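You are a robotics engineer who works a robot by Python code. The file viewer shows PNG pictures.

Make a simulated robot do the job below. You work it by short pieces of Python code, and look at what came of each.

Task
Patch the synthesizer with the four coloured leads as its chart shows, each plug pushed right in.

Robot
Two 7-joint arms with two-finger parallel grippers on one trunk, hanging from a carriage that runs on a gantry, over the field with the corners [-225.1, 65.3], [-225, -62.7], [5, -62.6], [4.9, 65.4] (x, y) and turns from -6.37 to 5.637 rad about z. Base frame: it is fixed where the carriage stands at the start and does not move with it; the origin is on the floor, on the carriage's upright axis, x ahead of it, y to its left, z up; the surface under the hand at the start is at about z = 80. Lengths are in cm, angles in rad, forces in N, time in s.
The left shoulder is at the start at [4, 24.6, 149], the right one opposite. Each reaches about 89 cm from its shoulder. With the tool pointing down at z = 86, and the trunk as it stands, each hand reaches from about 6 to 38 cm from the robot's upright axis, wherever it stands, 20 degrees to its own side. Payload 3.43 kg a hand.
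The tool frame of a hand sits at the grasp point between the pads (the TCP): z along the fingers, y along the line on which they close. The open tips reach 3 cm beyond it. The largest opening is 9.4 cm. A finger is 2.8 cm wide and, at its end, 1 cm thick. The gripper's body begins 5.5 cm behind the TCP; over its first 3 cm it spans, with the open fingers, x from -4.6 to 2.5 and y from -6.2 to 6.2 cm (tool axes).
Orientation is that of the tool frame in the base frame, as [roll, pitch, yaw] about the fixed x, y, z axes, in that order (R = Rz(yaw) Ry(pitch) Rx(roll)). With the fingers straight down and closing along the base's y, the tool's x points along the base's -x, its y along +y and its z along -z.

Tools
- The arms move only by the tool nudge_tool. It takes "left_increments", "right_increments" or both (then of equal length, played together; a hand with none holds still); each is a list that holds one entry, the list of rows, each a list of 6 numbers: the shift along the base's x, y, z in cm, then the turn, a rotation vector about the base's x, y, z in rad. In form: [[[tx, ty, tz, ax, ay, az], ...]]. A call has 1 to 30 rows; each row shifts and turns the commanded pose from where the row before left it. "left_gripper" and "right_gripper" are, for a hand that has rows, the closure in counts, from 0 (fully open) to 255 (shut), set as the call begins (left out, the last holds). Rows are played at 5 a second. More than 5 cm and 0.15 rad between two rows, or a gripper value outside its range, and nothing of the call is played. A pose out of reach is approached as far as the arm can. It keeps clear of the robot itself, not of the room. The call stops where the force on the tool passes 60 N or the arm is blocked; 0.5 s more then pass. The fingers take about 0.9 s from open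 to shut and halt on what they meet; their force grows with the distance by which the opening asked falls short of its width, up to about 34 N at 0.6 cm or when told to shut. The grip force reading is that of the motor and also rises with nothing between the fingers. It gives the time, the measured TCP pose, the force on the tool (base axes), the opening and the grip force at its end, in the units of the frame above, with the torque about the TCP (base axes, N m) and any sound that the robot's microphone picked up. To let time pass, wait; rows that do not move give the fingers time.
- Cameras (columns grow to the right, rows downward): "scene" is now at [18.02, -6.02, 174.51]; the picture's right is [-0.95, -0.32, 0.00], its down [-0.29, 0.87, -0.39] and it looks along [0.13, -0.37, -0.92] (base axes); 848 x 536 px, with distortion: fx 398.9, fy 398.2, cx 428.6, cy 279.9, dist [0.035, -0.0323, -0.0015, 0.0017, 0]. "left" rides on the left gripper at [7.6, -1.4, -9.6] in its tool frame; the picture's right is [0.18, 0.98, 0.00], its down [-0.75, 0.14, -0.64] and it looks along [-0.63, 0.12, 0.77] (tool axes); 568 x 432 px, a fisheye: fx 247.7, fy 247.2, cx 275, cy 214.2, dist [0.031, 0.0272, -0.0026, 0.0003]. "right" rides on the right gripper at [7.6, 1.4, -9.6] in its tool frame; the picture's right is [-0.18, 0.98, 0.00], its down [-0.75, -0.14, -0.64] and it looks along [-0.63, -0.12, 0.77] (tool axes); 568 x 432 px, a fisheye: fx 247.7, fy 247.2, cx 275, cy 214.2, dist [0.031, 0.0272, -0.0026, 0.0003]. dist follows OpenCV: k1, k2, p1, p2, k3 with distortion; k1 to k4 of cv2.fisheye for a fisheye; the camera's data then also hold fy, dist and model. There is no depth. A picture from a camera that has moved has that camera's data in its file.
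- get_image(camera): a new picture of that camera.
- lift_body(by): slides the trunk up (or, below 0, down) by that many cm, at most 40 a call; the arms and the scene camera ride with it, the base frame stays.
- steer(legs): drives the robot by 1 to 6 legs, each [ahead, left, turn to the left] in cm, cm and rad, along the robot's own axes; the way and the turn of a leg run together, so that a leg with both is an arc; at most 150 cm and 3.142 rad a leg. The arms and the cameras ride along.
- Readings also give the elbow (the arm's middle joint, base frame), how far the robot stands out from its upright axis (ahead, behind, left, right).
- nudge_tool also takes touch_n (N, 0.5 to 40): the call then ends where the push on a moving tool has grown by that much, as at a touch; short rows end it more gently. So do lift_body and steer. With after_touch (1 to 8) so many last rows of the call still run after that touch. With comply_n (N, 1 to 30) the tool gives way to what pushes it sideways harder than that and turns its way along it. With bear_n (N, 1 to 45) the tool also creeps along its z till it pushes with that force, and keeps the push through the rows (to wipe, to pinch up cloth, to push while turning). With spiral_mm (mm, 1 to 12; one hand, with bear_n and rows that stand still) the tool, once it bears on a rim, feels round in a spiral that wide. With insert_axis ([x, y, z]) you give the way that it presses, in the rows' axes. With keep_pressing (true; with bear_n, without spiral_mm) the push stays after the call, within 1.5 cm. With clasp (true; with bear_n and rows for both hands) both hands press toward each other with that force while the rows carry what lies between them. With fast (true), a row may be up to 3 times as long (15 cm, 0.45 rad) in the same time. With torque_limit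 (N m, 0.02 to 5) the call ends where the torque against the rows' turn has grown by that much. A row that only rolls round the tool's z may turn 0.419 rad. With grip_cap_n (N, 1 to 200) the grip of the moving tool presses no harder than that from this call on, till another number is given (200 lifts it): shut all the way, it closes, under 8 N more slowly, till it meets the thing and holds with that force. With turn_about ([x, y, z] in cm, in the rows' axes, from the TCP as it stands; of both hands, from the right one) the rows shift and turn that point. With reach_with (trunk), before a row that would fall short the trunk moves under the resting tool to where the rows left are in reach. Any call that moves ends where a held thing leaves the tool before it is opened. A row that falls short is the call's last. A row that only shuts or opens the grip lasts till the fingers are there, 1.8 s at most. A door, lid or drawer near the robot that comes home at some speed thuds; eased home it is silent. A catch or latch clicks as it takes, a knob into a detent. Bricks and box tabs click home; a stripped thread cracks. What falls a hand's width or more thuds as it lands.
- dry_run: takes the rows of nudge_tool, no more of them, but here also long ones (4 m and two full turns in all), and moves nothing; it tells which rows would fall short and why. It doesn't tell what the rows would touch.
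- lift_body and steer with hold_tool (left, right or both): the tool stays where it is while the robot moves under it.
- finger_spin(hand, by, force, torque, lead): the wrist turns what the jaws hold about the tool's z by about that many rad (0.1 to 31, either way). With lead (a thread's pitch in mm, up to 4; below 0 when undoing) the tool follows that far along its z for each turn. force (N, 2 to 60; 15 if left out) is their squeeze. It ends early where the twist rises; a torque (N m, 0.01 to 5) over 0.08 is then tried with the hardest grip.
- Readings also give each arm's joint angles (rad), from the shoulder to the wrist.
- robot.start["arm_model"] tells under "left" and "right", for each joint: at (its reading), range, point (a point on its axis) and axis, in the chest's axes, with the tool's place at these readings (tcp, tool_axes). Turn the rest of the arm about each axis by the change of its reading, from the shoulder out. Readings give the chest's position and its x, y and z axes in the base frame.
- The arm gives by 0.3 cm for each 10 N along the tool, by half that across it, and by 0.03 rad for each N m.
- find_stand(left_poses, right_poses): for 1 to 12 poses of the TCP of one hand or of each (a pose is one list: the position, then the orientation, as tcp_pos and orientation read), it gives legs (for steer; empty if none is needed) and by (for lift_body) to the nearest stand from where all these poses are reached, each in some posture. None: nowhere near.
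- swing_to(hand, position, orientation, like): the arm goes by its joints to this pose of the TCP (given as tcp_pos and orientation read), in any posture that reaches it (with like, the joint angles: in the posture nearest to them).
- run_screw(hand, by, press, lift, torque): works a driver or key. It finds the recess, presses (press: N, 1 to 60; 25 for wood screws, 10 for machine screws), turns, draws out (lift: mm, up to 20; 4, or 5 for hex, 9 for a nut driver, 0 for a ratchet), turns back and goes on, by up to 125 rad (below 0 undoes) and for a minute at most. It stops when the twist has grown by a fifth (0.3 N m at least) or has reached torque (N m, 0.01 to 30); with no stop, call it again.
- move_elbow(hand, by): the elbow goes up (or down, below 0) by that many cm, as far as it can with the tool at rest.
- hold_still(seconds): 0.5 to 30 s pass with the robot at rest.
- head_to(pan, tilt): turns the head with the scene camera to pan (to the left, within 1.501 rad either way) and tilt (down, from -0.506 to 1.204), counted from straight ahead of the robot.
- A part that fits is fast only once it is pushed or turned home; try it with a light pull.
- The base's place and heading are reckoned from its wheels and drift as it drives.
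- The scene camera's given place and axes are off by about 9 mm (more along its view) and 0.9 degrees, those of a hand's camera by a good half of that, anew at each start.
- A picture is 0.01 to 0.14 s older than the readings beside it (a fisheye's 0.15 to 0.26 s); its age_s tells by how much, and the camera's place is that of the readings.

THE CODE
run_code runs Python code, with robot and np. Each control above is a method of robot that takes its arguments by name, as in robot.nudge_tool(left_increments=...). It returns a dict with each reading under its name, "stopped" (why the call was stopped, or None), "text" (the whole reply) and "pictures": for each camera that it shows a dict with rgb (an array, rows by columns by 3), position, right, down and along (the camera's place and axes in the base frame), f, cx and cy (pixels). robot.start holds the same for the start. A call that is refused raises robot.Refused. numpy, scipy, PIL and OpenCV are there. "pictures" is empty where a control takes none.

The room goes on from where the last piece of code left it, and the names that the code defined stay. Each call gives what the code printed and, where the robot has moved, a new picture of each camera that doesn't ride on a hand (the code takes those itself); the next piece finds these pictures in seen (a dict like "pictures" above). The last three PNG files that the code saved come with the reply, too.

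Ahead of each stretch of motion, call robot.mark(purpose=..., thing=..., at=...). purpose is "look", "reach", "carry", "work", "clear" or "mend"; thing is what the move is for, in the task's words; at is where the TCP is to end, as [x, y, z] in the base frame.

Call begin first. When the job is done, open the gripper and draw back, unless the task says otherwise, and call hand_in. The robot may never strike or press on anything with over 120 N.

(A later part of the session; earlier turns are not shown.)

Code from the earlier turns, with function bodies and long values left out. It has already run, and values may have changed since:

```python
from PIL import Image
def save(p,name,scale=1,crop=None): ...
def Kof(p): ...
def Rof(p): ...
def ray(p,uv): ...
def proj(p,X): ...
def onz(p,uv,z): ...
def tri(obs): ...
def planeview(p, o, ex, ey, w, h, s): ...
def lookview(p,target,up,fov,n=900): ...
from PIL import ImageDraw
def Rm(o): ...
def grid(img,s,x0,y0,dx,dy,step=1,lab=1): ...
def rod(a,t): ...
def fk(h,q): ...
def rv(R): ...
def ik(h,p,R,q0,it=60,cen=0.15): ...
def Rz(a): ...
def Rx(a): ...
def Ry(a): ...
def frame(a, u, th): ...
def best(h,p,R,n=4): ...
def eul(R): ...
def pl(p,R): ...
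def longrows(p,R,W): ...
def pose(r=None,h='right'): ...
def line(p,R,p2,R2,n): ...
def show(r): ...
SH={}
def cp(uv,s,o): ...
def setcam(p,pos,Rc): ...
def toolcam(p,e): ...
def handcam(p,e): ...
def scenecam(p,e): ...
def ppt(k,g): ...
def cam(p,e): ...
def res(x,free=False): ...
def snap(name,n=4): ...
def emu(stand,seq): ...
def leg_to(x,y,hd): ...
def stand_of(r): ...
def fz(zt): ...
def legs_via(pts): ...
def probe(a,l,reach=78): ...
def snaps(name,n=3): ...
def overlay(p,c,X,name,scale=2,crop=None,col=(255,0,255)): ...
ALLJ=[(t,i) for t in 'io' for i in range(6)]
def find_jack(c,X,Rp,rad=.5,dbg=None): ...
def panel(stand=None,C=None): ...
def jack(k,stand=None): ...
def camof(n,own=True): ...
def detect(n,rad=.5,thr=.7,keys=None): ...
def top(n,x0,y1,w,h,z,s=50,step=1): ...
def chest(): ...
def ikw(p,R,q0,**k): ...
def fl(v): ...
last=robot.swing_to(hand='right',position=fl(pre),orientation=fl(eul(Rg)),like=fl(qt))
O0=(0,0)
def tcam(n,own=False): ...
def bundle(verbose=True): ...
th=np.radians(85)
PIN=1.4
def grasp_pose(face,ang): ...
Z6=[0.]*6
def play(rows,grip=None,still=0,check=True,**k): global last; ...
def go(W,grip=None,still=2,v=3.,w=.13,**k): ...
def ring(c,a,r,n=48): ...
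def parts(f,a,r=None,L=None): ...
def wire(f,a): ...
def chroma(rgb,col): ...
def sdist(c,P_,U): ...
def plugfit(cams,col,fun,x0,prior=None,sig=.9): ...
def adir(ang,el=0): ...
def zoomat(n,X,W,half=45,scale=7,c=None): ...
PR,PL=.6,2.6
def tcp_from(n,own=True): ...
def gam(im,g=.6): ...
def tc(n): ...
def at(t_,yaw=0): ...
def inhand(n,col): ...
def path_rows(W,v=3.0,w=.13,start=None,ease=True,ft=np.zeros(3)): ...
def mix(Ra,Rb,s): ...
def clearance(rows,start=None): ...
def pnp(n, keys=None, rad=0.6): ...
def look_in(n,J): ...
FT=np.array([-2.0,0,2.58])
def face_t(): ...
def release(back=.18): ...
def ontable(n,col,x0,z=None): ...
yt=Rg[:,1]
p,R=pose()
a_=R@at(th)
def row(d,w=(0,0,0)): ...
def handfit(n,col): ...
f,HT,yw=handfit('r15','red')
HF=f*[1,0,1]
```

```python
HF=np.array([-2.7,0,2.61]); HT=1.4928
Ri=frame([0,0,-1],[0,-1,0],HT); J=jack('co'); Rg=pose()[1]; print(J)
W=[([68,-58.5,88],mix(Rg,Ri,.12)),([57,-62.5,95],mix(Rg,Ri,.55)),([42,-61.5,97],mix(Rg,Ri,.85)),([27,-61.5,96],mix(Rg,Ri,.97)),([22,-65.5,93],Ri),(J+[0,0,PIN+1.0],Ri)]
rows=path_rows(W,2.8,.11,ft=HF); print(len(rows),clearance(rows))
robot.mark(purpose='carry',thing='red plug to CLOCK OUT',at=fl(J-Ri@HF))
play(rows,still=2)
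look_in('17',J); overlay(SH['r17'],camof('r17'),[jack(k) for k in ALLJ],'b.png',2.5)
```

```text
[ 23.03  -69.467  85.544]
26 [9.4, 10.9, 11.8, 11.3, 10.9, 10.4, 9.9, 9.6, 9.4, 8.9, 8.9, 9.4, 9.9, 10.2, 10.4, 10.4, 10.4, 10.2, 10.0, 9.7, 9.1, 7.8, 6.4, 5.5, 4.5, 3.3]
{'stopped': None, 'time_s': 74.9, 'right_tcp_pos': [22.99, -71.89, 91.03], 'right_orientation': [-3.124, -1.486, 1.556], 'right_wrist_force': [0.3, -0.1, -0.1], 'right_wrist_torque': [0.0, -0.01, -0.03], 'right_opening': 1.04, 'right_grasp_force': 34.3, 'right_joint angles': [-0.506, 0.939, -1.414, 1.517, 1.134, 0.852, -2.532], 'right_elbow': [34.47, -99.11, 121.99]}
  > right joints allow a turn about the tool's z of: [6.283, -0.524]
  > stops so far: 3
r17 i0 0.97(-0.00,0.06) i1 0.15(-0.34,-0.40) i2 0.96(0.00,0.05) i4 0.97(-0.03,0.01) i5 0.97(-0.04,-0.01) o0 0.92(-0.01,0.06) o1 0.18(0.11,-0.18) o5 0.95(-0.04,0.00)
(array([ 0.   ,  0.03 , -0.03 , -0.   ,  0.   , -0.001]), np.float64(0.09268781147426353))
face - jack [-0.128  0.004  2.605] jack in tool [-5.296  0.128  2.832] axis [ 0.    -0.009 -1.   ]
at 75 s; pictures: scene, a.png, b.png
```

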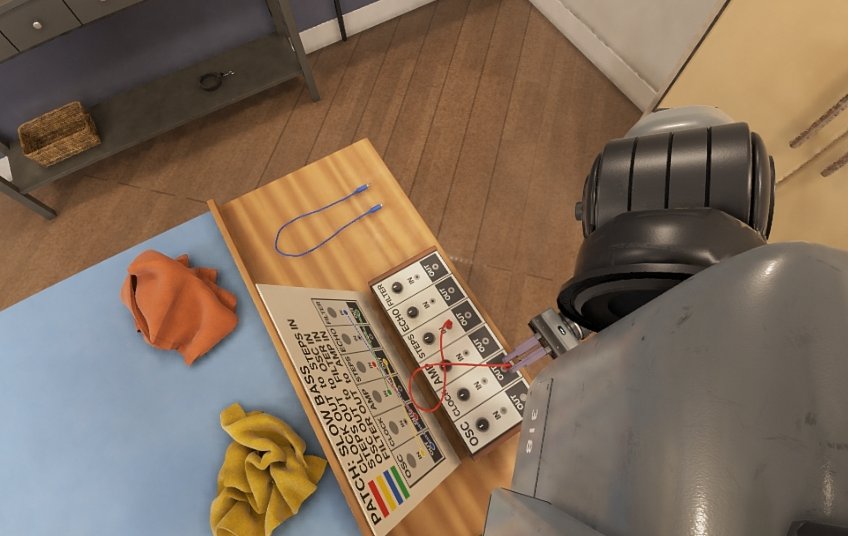

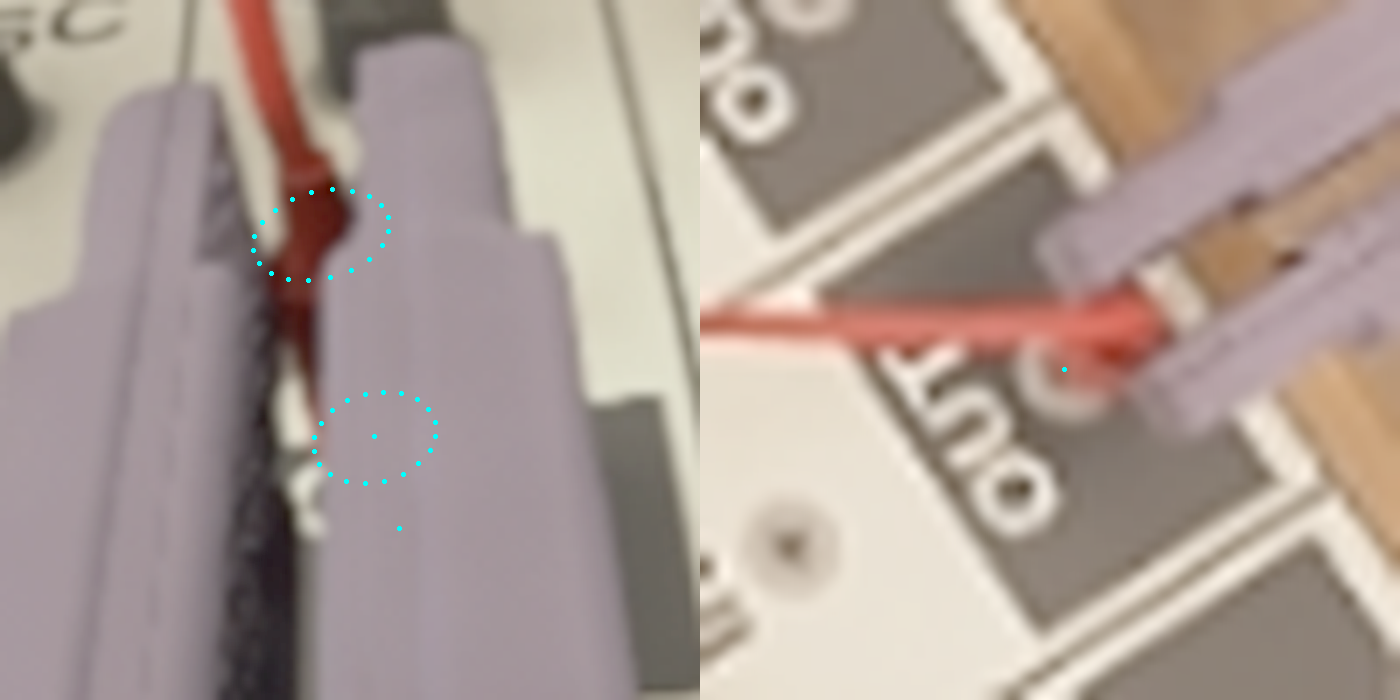

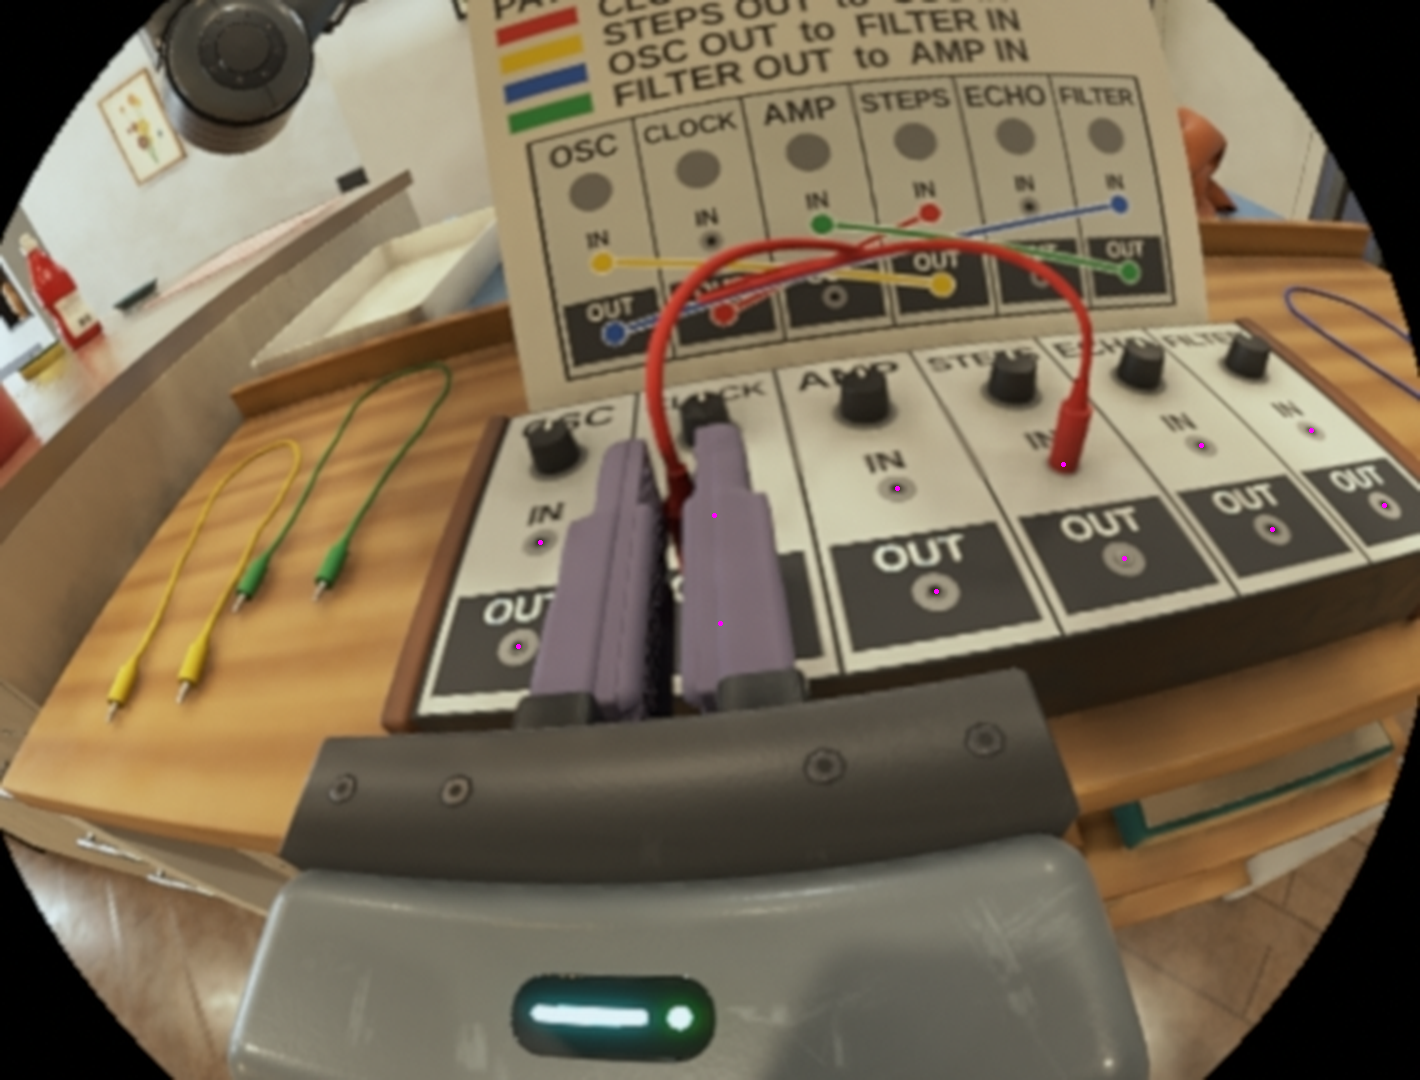

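```python
print(pnp('s17',[('i',0),('i',1),('i',2),('i',4),('i',5),('o',2),('o',3),('o',4),('o',5)]))
Tn,Rn=tcp_from('r17'); F_=Tn+Rn@HF; print(F_)
Image.fromarray(np.hstack([top('s17',20,-67,6,6,z,80,.5) for z in (J[2],F_[2],F_[2]+PL,F_[2]+4.1)])).save('a.png')
Image.fromarray(gam(np.hstack([zoomat(n,FT,[],c=tc(n),half=35,scale=8) for n in ('r7','r16','r17')]),.45)).save('b.png')
```

```text
s17 i0 0.88(-0.02,-0.01) i1 0.97(-0.01,0.00) i2 0.97(0.02,0.00) i4 0.98(0.01,-0.02) i5 0.96(0.01,-0.03) o2 0.95(-0.02,-0.01) o3 0.96(-0.01,0.00) o4 0.94(0.01,-0.01) o5 0.90(0.01,-0.02)
(array([-0.   ,  0.003,  0.036, -0.   , -0.   , -0.   ]), np.float64(0.09315391709850473))
[ 22.902 -69.464  88.15 ]
at 75 s; pictures: a.png, b.png
```

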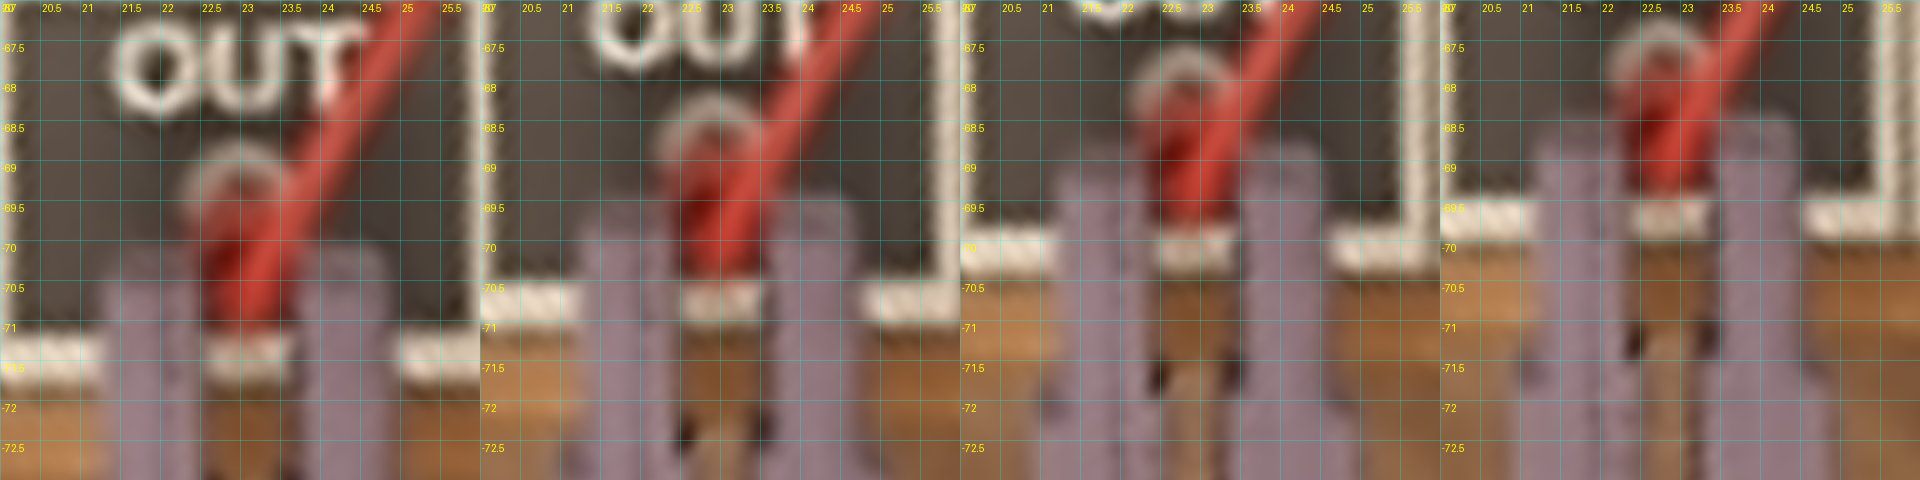

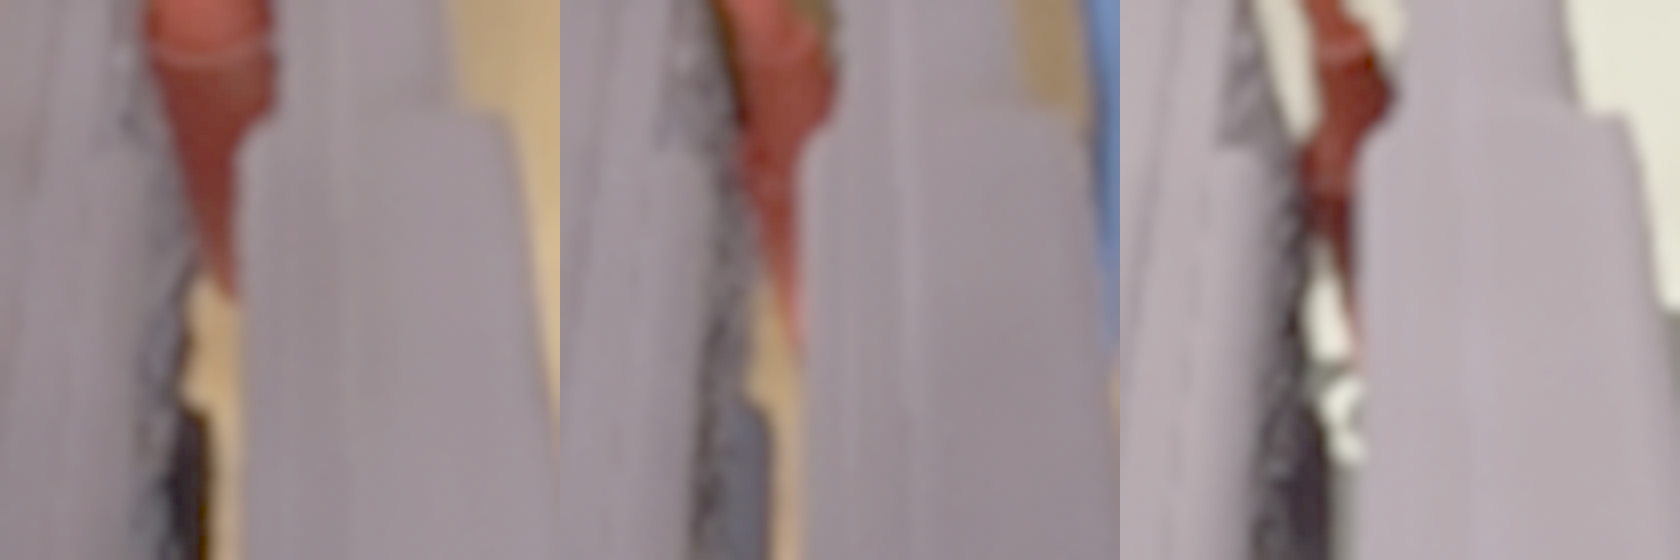

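```python
HF=np.array([-2.95,0,2.66])
def feel(d,thing):
    # d: face minus jack
    p,R=pose(); global ZH; ZH=p[2]-d[2]; print('home z',ZH)
    robot.mark(purpose='work',thing=thing,at=fl(p-d))
    h=d[2]-PIN-.35
    play([row([-d[0]/2,-d[1]/2,-h/2])]*2+[row([0,0,-.2])]*6,touch_n=4)
    print('left to go',pose()[0][2]-ZH)
def press():
    g_=pose()[0][2]-ZH; n=int(np.ceil((g_+.75)/.15))
    play([row([0,0,-.15])]*n,touch_n=21,still=2); print('left to go',pose()[0][2]-ZH)
    return 'snap' in last['text']
feel(Tn+Rn@HF-J,'red plug into CLOCK OUT')
if pose()[0][2]-ZH<1.15: press()
look_in('18',J)
```

```text
home z 88.67798087269902
{'stopped': "stopped in row 7 (right hand): the force on the tool changed by as much as was asked; the commanded pose now lies on the row's line, as far along as the tool got", 'time_s': 77.1, 'right_tcp_pos': [23.13, -71.83, 90.04], 'right_orientation': [-3.12, -1.486, 1.553], 'right_wrist_force': [0.1, 0.1, -0.2], 'right_wrist_torque': [-0.02, 0.06, 0.01], 'right_opening': 1.04, 'right_grasp_force': 34.4, 'right_joint angles': [-0.504, 0.909, -1.395, 1.466, 1.134, 0.866, -2.505], 'right_elbow': [33.43, -98.71, 121.37]}
  > right joints allow a turn about the tool's z of: [6.283, -0.524]
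  > stops so far: 3
  > stopped in row 7 (right hand): the force on the tool changed by as much as was asked; the commanded pose now lies on the row's line, as far along as the tool got
left to go 1.3620191273009823
r18 i0 0.97(-0.00,0.20) i1 0.20(0.52,0.34) i2 0.96(0.10,0.16) i4 0.97(0.12,0.11) i5 0.97(0.14,0.08) o0 0.94(0.01,0.16) o1 0.15(-0.31,0.46) o5 0.95(0.12,0.06)
(array([-0.049,  0.095,  0.009, -0.001,  0.   , -0.002]), np.float64(0.09576905591427476))
face - jack [0.075 0.043 1.291] jack in tool [-4.239 -0.073  2.73 ] axis [-0.002 -0.009 -1.   ]
at 77 s; pictures: scene, a.png
```

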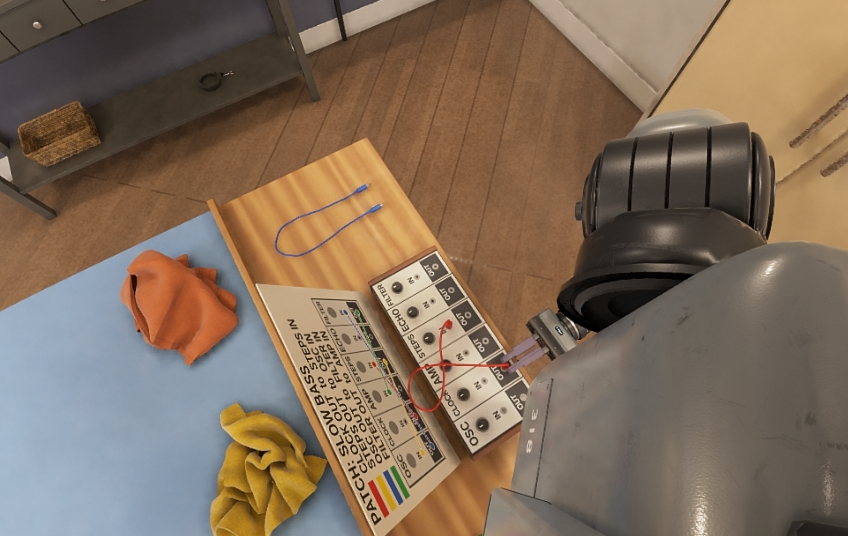

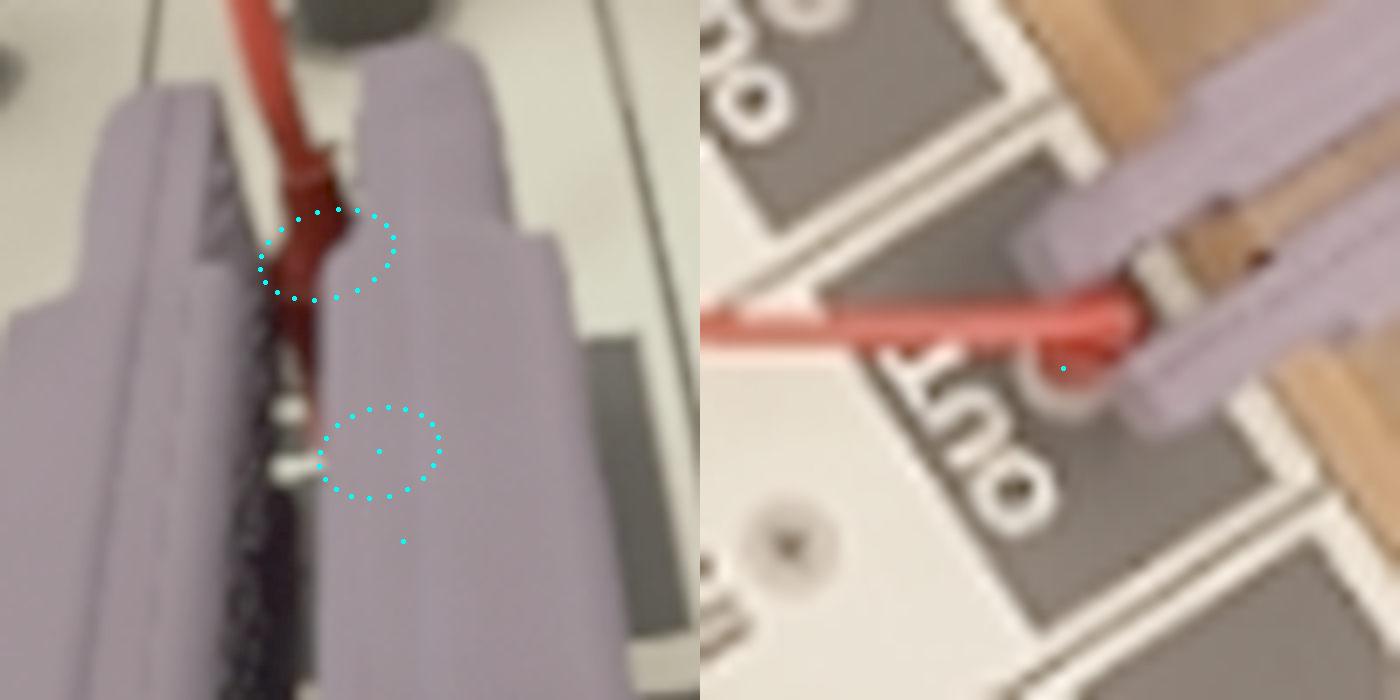

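```python
SK=[('i',0),('i',1),('i',2),('i',4),('i',5),('o',2),('o',3),('o',4),('o',5)]
def above(n,J):
    print(pnp('s'+n,SK)); Tn,Rn=tcp_from('r'+n); F_=Tn+Rn@HF; a=Rn@at(HT); ims=[]
    for z in (F_[2],F_[2]+PL):
        s=140; im=Image.fromarray(gam(planeview(camof('s'+n),[J[0]-2,J[1]+2,z],[1,0,0],[0,-1,0],4,4,s))); d=ImageDraw.Draw(im)
        d.ellipse([(2-.6)*s,(2-.6)*s,(2+.6)*s,(2+.6)*s],outline=(0,255,255)); ims.append(np.array(im))
    return np.hstack(ims)
b=above('18',J); HF_,HF=HF,np.array([-1.65,0,2.55]); a=above('9',jack('si')); HF=HF_
Image.fromarray(np.vstack([a,b])).save('a.png')
```

```text
s18 i0 0.89(-0.01,-0.01) i1 0.97(0.00,0.00) i2 0.97(0.03,-0.00) i4 0.96(0.01,-0.03) i5 0.96(0.03,-0.03) o2 0.97(-0.00,-0.01) o3 0.95(-0.01,-0.00) o4 0.94(0.01,-0.02) o5 0.92(0.03,-0.02)
(array([-0.001,  0.004,  0.023, -0.   , -0.   , -0.   ]), np.float64(0.10534823294511854))
s9 i0 0.89(-0.02,0.02) i1 0.97(-0.02,0.01) i2 0.97(0.01,0.01) i4 0.98(0.00,-0.00) i5 0.97(0.01,0.00) o2 0.97(-0.01,0.00) o3 0.14(-0.14,-0.25) o4 0.97(0.01,-0.00) o5 0.92(0.01,-0.00)
(array([ 0.004, -0.   ,  0.047, -0.   , -0.   , -0.   ]), np.float64(0.08410384077359367))
at 77 s; pictures: a.png
```

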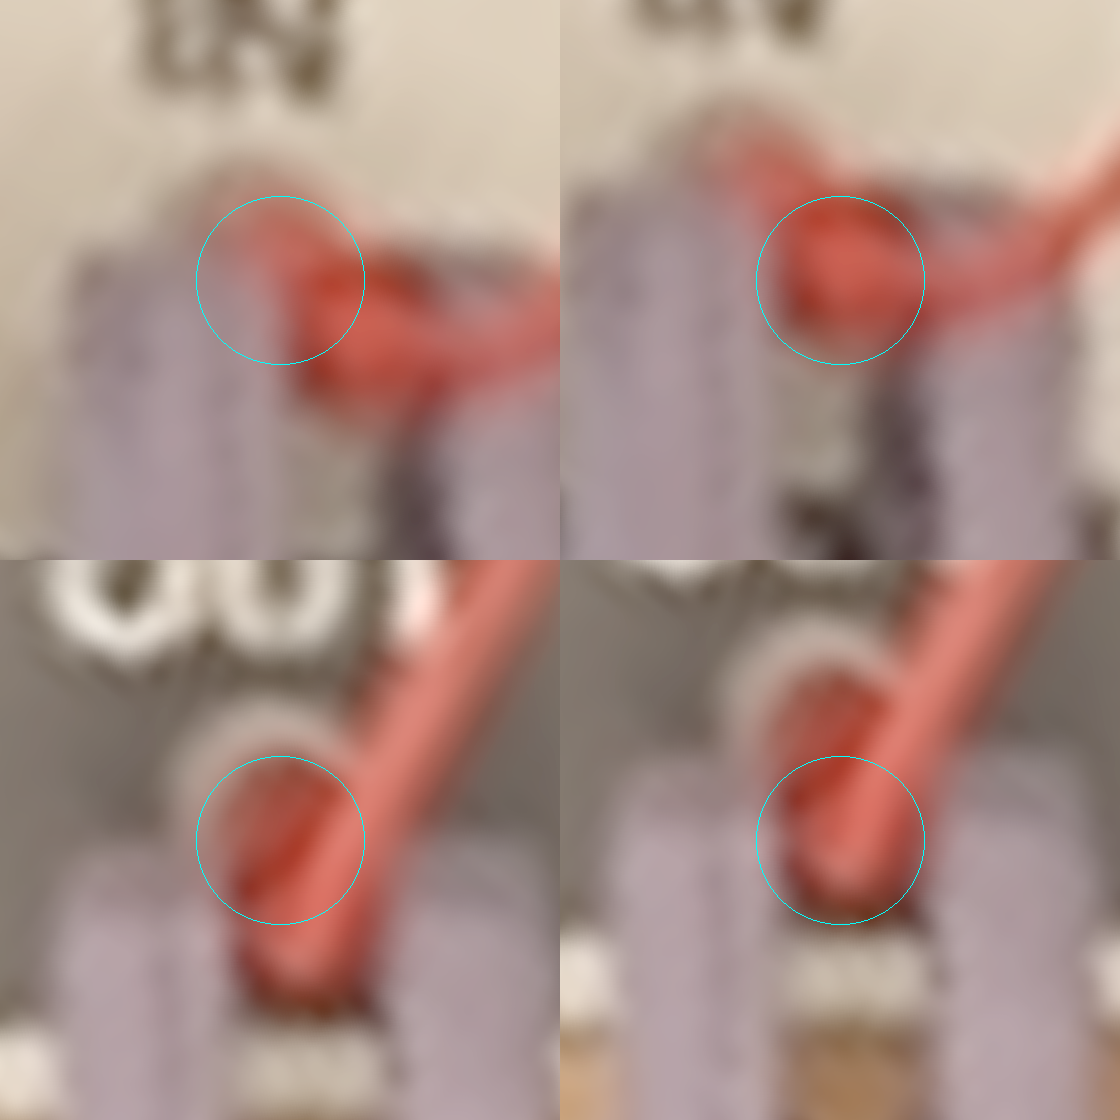

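```python
play([row([-.07,-.04,-.1])]+[row([0,0,-.15])]*5,touch_n=11); g_=pose()[0][2]-ZH; print(g_)
if g_<1.0: press()
look_in('19',J)
```

```text
{'stopped': None, 'time_s': 78.5, 'right_tcp_pos': [23.0, -71.91, 89.2], 'right_orientation': [-3.129, -1.491, 1.565], 'right_wrist_force': [0.5, -0.4, 6.3], 'right_wrist_torque': [0.08, 0.0, -0.02], 'right_opening': 1.04, 'right_grasp_force': 33.0, 'right_joint angles': [-0.506, 0.881, -1.379, 1.422, 1.14, 0.887, -2.484], 'right_elbow': [33.01, -98.43, 120.92]}
  > right joints allow a turn about the tool's z of: [6.283, -0.698]
  > stops so far: 3
0.5220191273009789
{'stopped': None, 'time_s': 81.0, 'right_tcp_pos': [23.04, -71.96, 88.38], 'right_orientation': [3.117, -1.516, 1.599], 'right_wrist_force': [-0.8, -3.0, 23.9], 'right_wrist_torque': [0.58, -0.01, 0.0], 'right_opening': 1.04, 'right_grasp_force': 34.3, 'right_joint angles': [-0.518, 0.826, -1.339, 1.344, 1.164, 0.935, -2.436], 'right_elbow': [31.37, -97.75, 119.78]}
  > right joints allow a turn about the tool's z of: [6.283, -0.698]
  > heard: snap
  > stops so far: 3
left to go -0.2979808726990285
r19 i0 0.97(-0.01,0.03) i1 0.29(-0.56,-0.30) i2 0.96(0.04,0.03) i4 0.97(0.04,-0.01) i5 0.96(0.05,-0.02) o0 0.95(0.00,0.01) o1 0.20(0.56,0.20)
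(array([-0.02 ,  0.004,  0.038, -0.   ,  0.   , -0.001]), np.float64(0.10457879039299202))
face - jack [-0.015  0.062 -0.226] jack in tool [-2.728  0.015  2.586] axis [ 0.003  0.023 -1.   ]
at 81 s; pictures: scene, a.png
```

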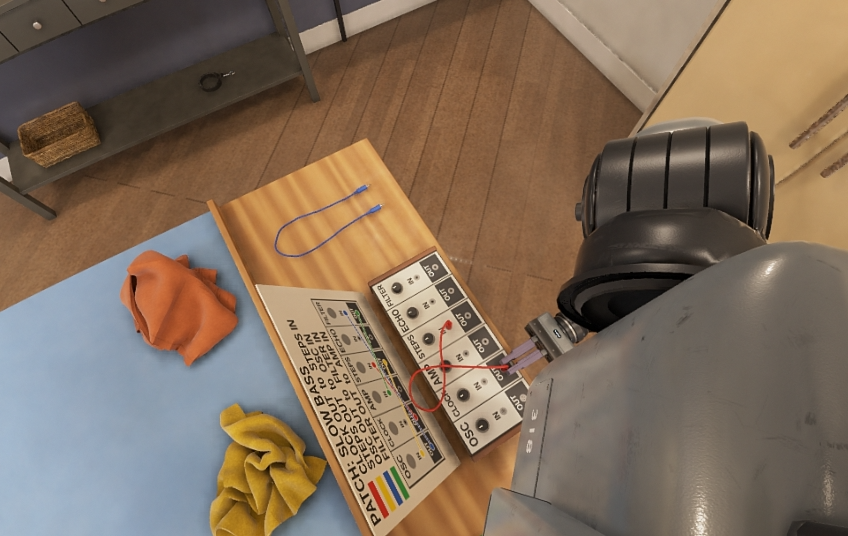

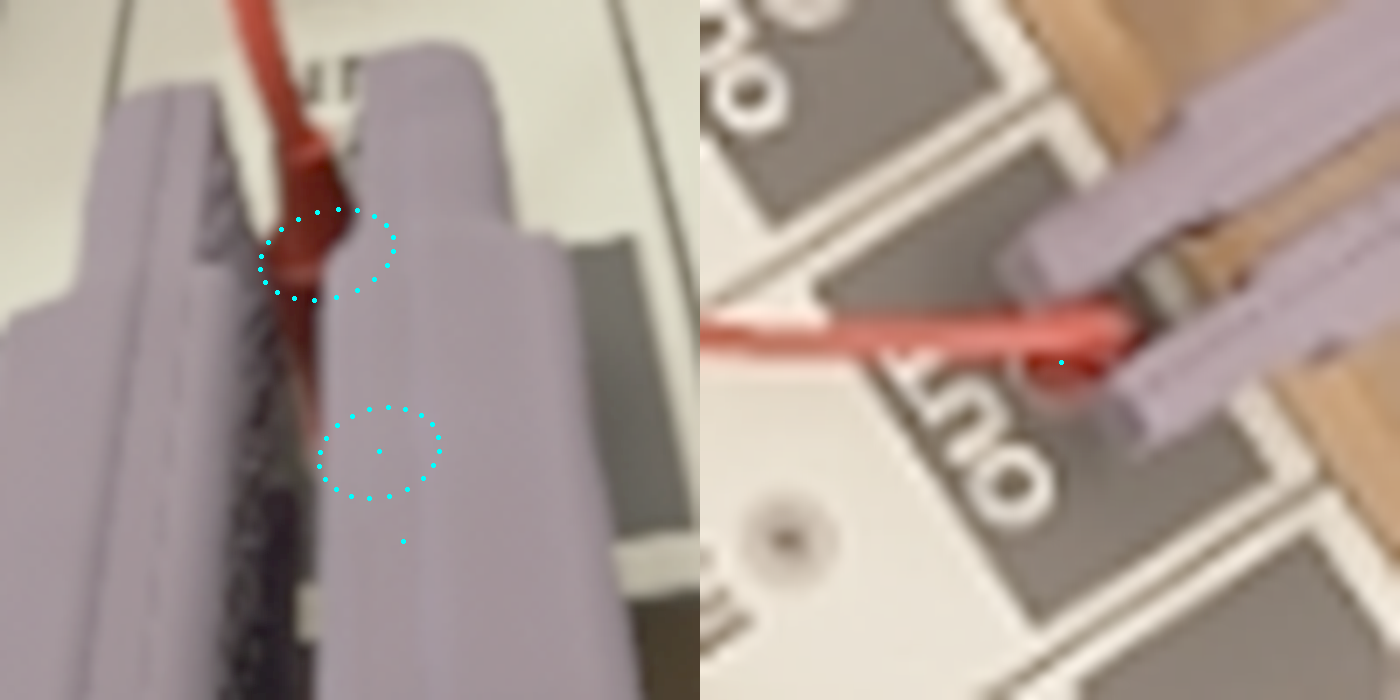

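```python
def tug():
    fz_=last['right_wrist_force'][2]
    if fz_>4:
        play([row([0,0,fz_/32/2])]*2,still=3); fz_=last['right_wrist_force'][2]
    for i in range(3):
        if fz_<-2: break
        play([row([0,0,(fz_+4.5)/40])],still=3); fz_=last['right_wrist_force'][2]
    print('pull',fz_,'z-home',pose()[0][2]-ZH); return fz_
fz_=tug()
```

```text
{'stopped': None, 'time_s': 82.1, 'right_tcp_pos': [23.15, -71.76, 88.33], 'right_orientation': [-3.139, -1.49, 1.571], 'right_wrist_force': [-1.4, -1.4, -1.1], 'right_wrist_torque': [0.04, 0.06, 0.01], 'right_opening': 1.04, 'right_grasp_force': 34.1, 'right_joint angles': [-0.51, 0.853, -1.361, 1.382, 1.143, 0.895, -2.466], 'right_elbow': [32.8, -98.33, 120.19]}
  > right joints allow a turn about the tool's z of: [6.283, -0.698]
  > stops so far: 3
{'stopped': None, 'time_s': 83.0, 'right_tcp_pos': [23.15, -71.75, 88.34], 'right_orientation': [3.134, -1.489, 1.575], 'right_wrist_force': [0.4, 0.4, -5.7], 'right_wrist_torque': [-0.09, 0.01, 0.0], 'right_opening': 1.04, 'right_grasp_force': 33.9, 'right_joint angles': [-0.51, 0.857, -1.365, 1.388, 1.141, 0.89, -2.471], 'right_elbow': [32.28, -98.2, 120.26]}
  > right joints allow a turn about the tool's z of: [6.283, -0.698]
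  > stops so far: 3
pull -5.7 z-home -0.33798087269902055
at 83 s; pictures: scene
```

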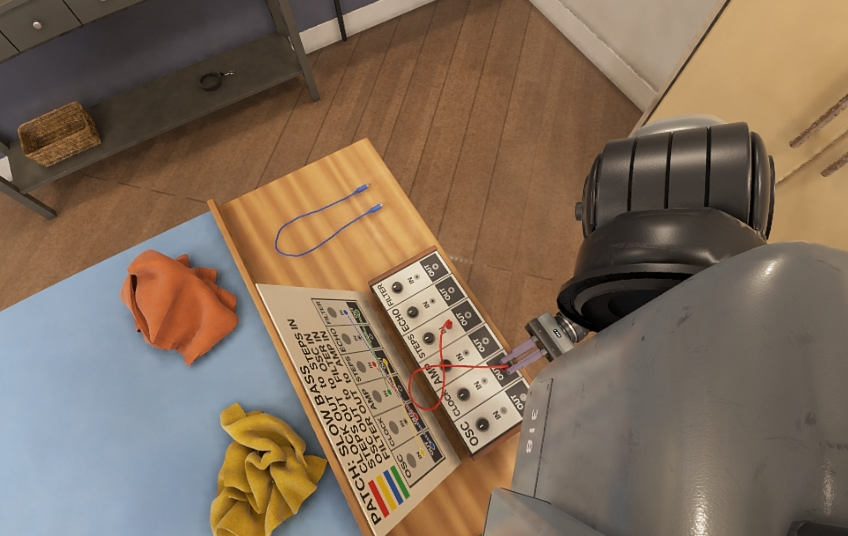

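```python
Image.fromarray(top('r17',-26,-30,42,46,80.6,24,2)).save('a.png')
c=camof('r17')
PLG={}
for k,a,b in [('y2',(117,699),(131,660)),('y1',(187,681),(203,638)),('g2',(245,594),(263,560)),('g1',(323,584),(341,545))]:
    A,B=onz(c,[cp(a,2.5,O0),cp(b,2.5,O0)],80.6); PLG[k]=(A,np.arctan2(A[0]-B[0],B[1]-A[1])); print(k,PLG[k])
for k,x0_ in [('b1',[72.3,-67.2,0.03]),('b2',[79.3,-67,0.05])]: PLG[k]=ontable('r3','blue',x0_)
def test(seq,shift=(0,0,0),dh=0):
    c_,_=chest(); W=[]
    for k in seq:
        if k in PLG: p,R=grasp_pose(*PLG[k])
        else: R=frame([0,0,-1],[0,-1,0],th); p=jack(k)-R@FT
        up=np.array([p[0],p[1],94.]); W+=[(up,R),(p,R),(up,R)]
    W=[(Rz(-dh)@(p-shift-c_)+c_,Rz(-dh)@R) for p,R in W]
    p,R=pose(); W=[(p+[0,-4,6],R)]+W
    try: t=robot.dry_run(right_increments=[longrows(p,R,W)])['text']
    except Exception as e: t=str(e)
    print(seq,shift,dh,t[:220])
test(['y1','oi','y2','so']); test(['g1','ai','g2','fo']); test(['b1','fi','b2','oo'])
```

```text
y2 (array([-15.228, -67.568,  80.6  ]), np.float64(0.3185329203353448))
y1 (array([ -8.338, -66.365,  80.6  ]), np.float64(0.2148833922000313))
g2 (array([ -7.124, -59.838,  80.6  ]), np.float64(0.04949007947485218))
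g1 (array([ -0.214, -59.982,  80.6  ]), np.float64(0.03860996736888731))
plug [ 72.597 -67.249   0.037] 0.0602962049433498
plug [ 79.595 -67.035   0.039] 0.06372459482246684
['y1', 'oi', 'y2', 'so'] (0, 0, 0) 0 right hand would fall short: row 2, 3, 4, 5, 8, 9, 10, 11 (row 2: joint 3, 5, 7 at its end (1 is at the shoulder); short by 22.7 cm and 1.065 rad; another posture of the arm reaches the last pose; with reach_with the rob
['g1', 'ai', 'g2', 'fo'] (0, 0, 0) 0 right hand would fall short: row 2, 3, 4, 5, 8, 9, 10, 11 (row 2: joint 3, 5, 7 at its end (1 is at the shoulder); short by 18.1 cm and 0.96 rad; another posture of the arm reaches the last pose; with reach_with the robo
['b1', 'fi', 'b2', 'oo'] (0, 0, 0) 0 every row is in reach
at 83 s; pictures: scene, a.png
```

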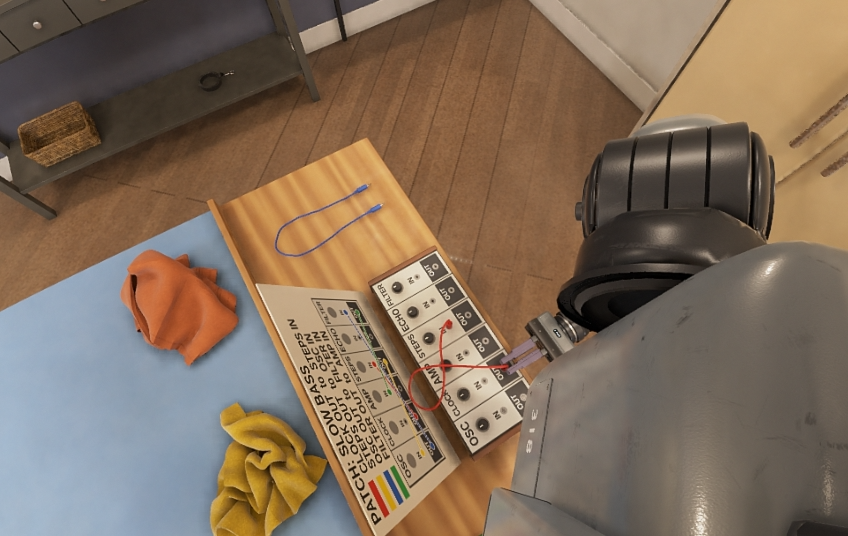

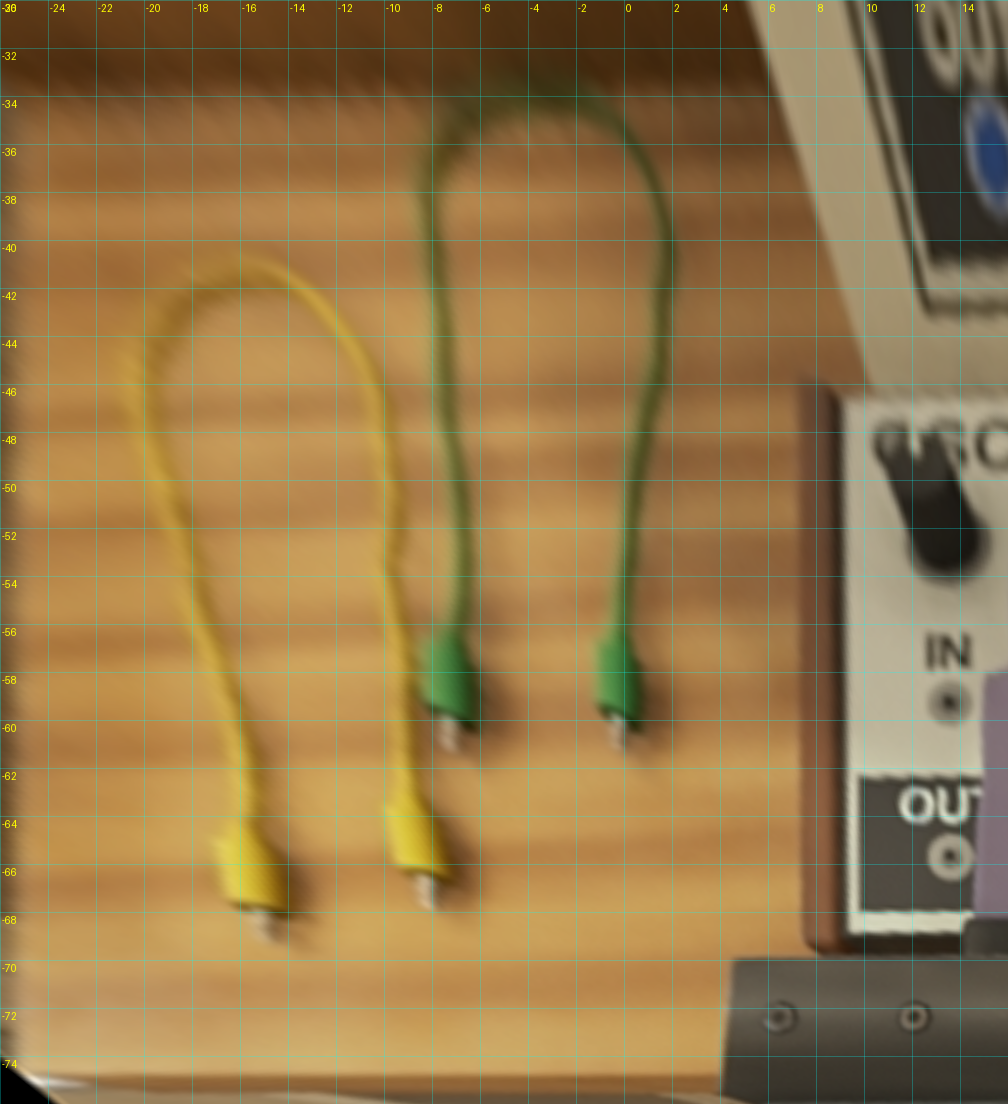

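```python
release(.11)
p,R=pose(); pg,Rg=grasp_pose(*PLG['b1'])
robot.mark(purpose='reach',thing='blue lead, first plug',at=fl(pg))
W=[(p+[0,-2.8,.6],R),(p+[7,-6,4],mix(R,Rg,.05)),([52,-74,96],mix(R,Rg,.55)),(pg+[-2,-1,9],mix(R,Rg,.95)),(pg+[0,0,2.5],Rg)]
rows=path_rows(W,3.5,.12); print(len(rows),clearance(rows))
play(rows,still=2)
snap('r20'); f,ang=ontable('r20','blue',[*PLG['b1'][0][:2],PLG['b1'][1]])
overlay(SH['r20'],camof('r20'),wire(f,adir(ang)),'a.png',2.5)
```

```text
{'stopped': None, 'time_s': 83.7, 'right_tcp_pos': [23.18, -71.78, 88.55], 'right_orientation': [3.129, -1.488, 1.581], 'right_wrist_force': [0.0, 0.0, -0.2], 'right_wrist_torque': [0.01, 0.01, 0.01], 'right_opening': 2.99, 'right_grasp_force': 0.0, 'right_joint angles': [-0.51, 0.857, -1.363, 1.386, 1.143, 0.892, -2.47], 'right_elbow': [32.28, -98.2, 120.26]}
  > right joints allow a turn about the tool's z of: [6.283, -0.698]
  > stops so far: 3
19 [1.3, 2.6, 4.7, 5.8, 6.3, 6.6, 6.9, 7.1, 7.2, 7.1, 7.0, 6.8, 8.1, 10.4, 12.7, 14.6, 15.4, 14.0, 13.3]
{'stopped': None, 'time_s': 88.2, 'right_tcp_pos': [72.55, -65.34, 85.5], 'right_orientation': [-3.14, 0.084, 1.603], 'right_wrist_force': [-0.2, -0.2, -0.3], 'right_wrist_torque': [0.0, 0.01, -0.01], 'right_opening': 2.99, 'right_grasp_force': 0.1, 'right_joint angles': [0.599, 0.843, -0.778, 0.902, -1.201, -0.499, -2.676], 'right_elbow': [52.13, -79.71, 123.26]}
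  > right joints allow a turn about the tool's z of: [6.283, -0.524]
  > stops so far: 3
plug [ 72.514 -67.127   0.031] 0.060717222158417586
at 88 s; pictures: scene, a.png
```

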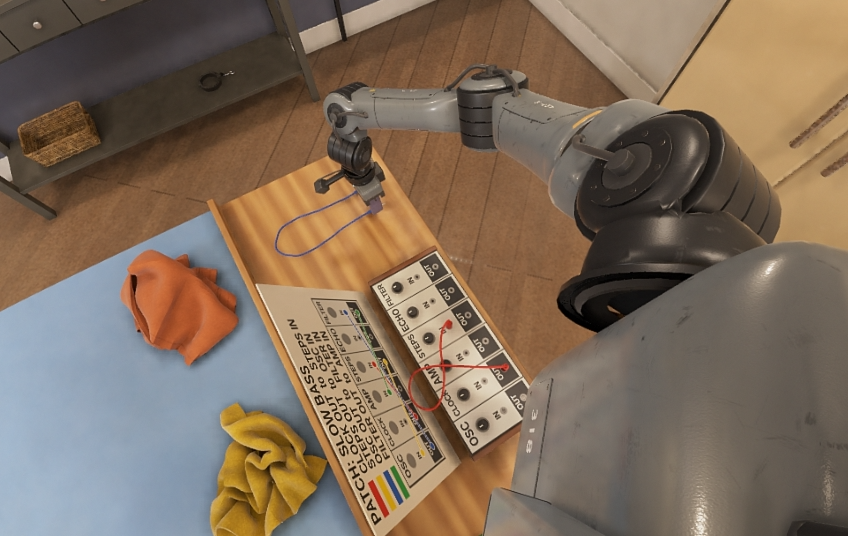

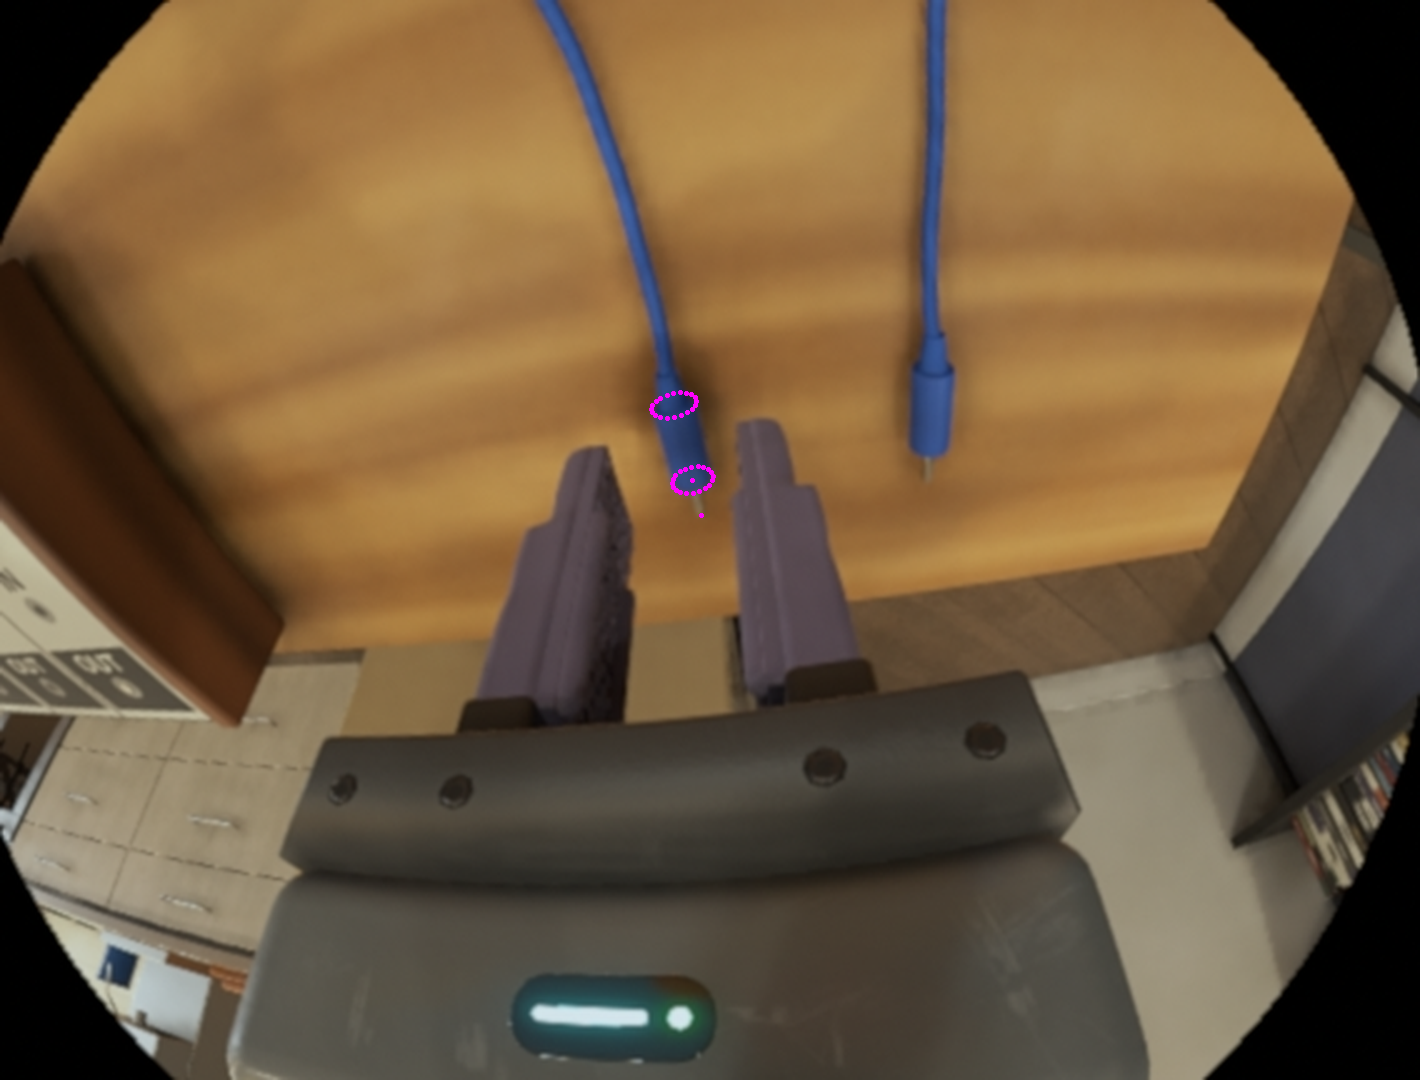

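```python
def grab(n0,n1,col,f,ang):
    global HF,HT
    pg,Rg=grasp_pose(f,ang); Tn,Rn=tcp_from(n0); d=pg-Tn; w=rv(Rg@pose()[1].T); d[2]=83.45-(pose()[0][2]+Tn[2])/2
    n=max(2,int(np.ceil(-d[2]/.5)))
    play([row(d/n,w/n)]*n+[row([0,0,-.12])]*6,touch_n=3,still=2)
    snap(n1); f,HT,yw=handfit(n1,col); HF=f*[1,0,1]
    ok=-2.6<f[0]<-1.65 and pose()[0][2]<83.35
    if ok: play([Z6],grip=255,still=1)
    snap(n1+'c')
    Image.fromarray(gam(np.hstack([zoomat(n1,FT,wire(f,at(HT,yw)),c=tc(n1),half=50),zoomat(n1+'c',FT,wire(HF,at(HT)),c=tc(n1),half=50)]))).save('a.png')
    return ok
grab('r20','r21','blue',f,ang)
```

```text
{'stopped': "stopped in row 10 (right hand): the force on the tool changed by as much as was asked; the commanded pose now lies on the row's line, as far along as the tool got", 'time_s': 90.7, 'right_tcp_pos': [72.55, -64.86, 83.05], 'right_orientation': [-3.141, 0.084, 1.602], 'right_wrist_force': [-0.7, 0.1, 0.7], 'right_wrist_torque': [-0.01, -0.03, -0.01], 'right_opening': 2.99, 'right_grasp_force': 0.1, 'right_joint angles': [0.613, 0.789, -0.812, 0.796, -1.131, -0.483, -2.74], 'right_elbow': [51.56, -78.3, 122.36]}
  > right joints allow a turn about the tool's z of: [6.283, -1.047]
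  > stops so far: 3
  > stopped in row 10 (right hand): the force on the tool changed by as much as was asked; the commanded pose now lies on the row's line, as far along as the tool got
in hand [-2.038  0.033  2.573] 1.4867942410364097 0.0010248284415715872 0.06461660351271734
{'stopped': None, 'time_s': 91.6, 'right_tcp_pos': [72.56, -64.86, 83.05], 'right_orientation': [-3.141, 0.084, 1.602], 'right_wrist_force': [0.0, -0.1, 0.4], 'right_wrist_torque': [0.02, 0.0, 0.01], 'right_opening': 1.03, 'right_grasp_force': 34.3, 'right_joint angles': [0.613, 0.789, -0.812, 0.796, -1.131, -0.483, -2.74], 'right_elbow': [51.56, -78.3, 122.36]}
  > right joints allow a turn about the tool's z of: [6.283, -1.047]
  > stops so far: 3
at 92 s; pictures: scene, a.png
```

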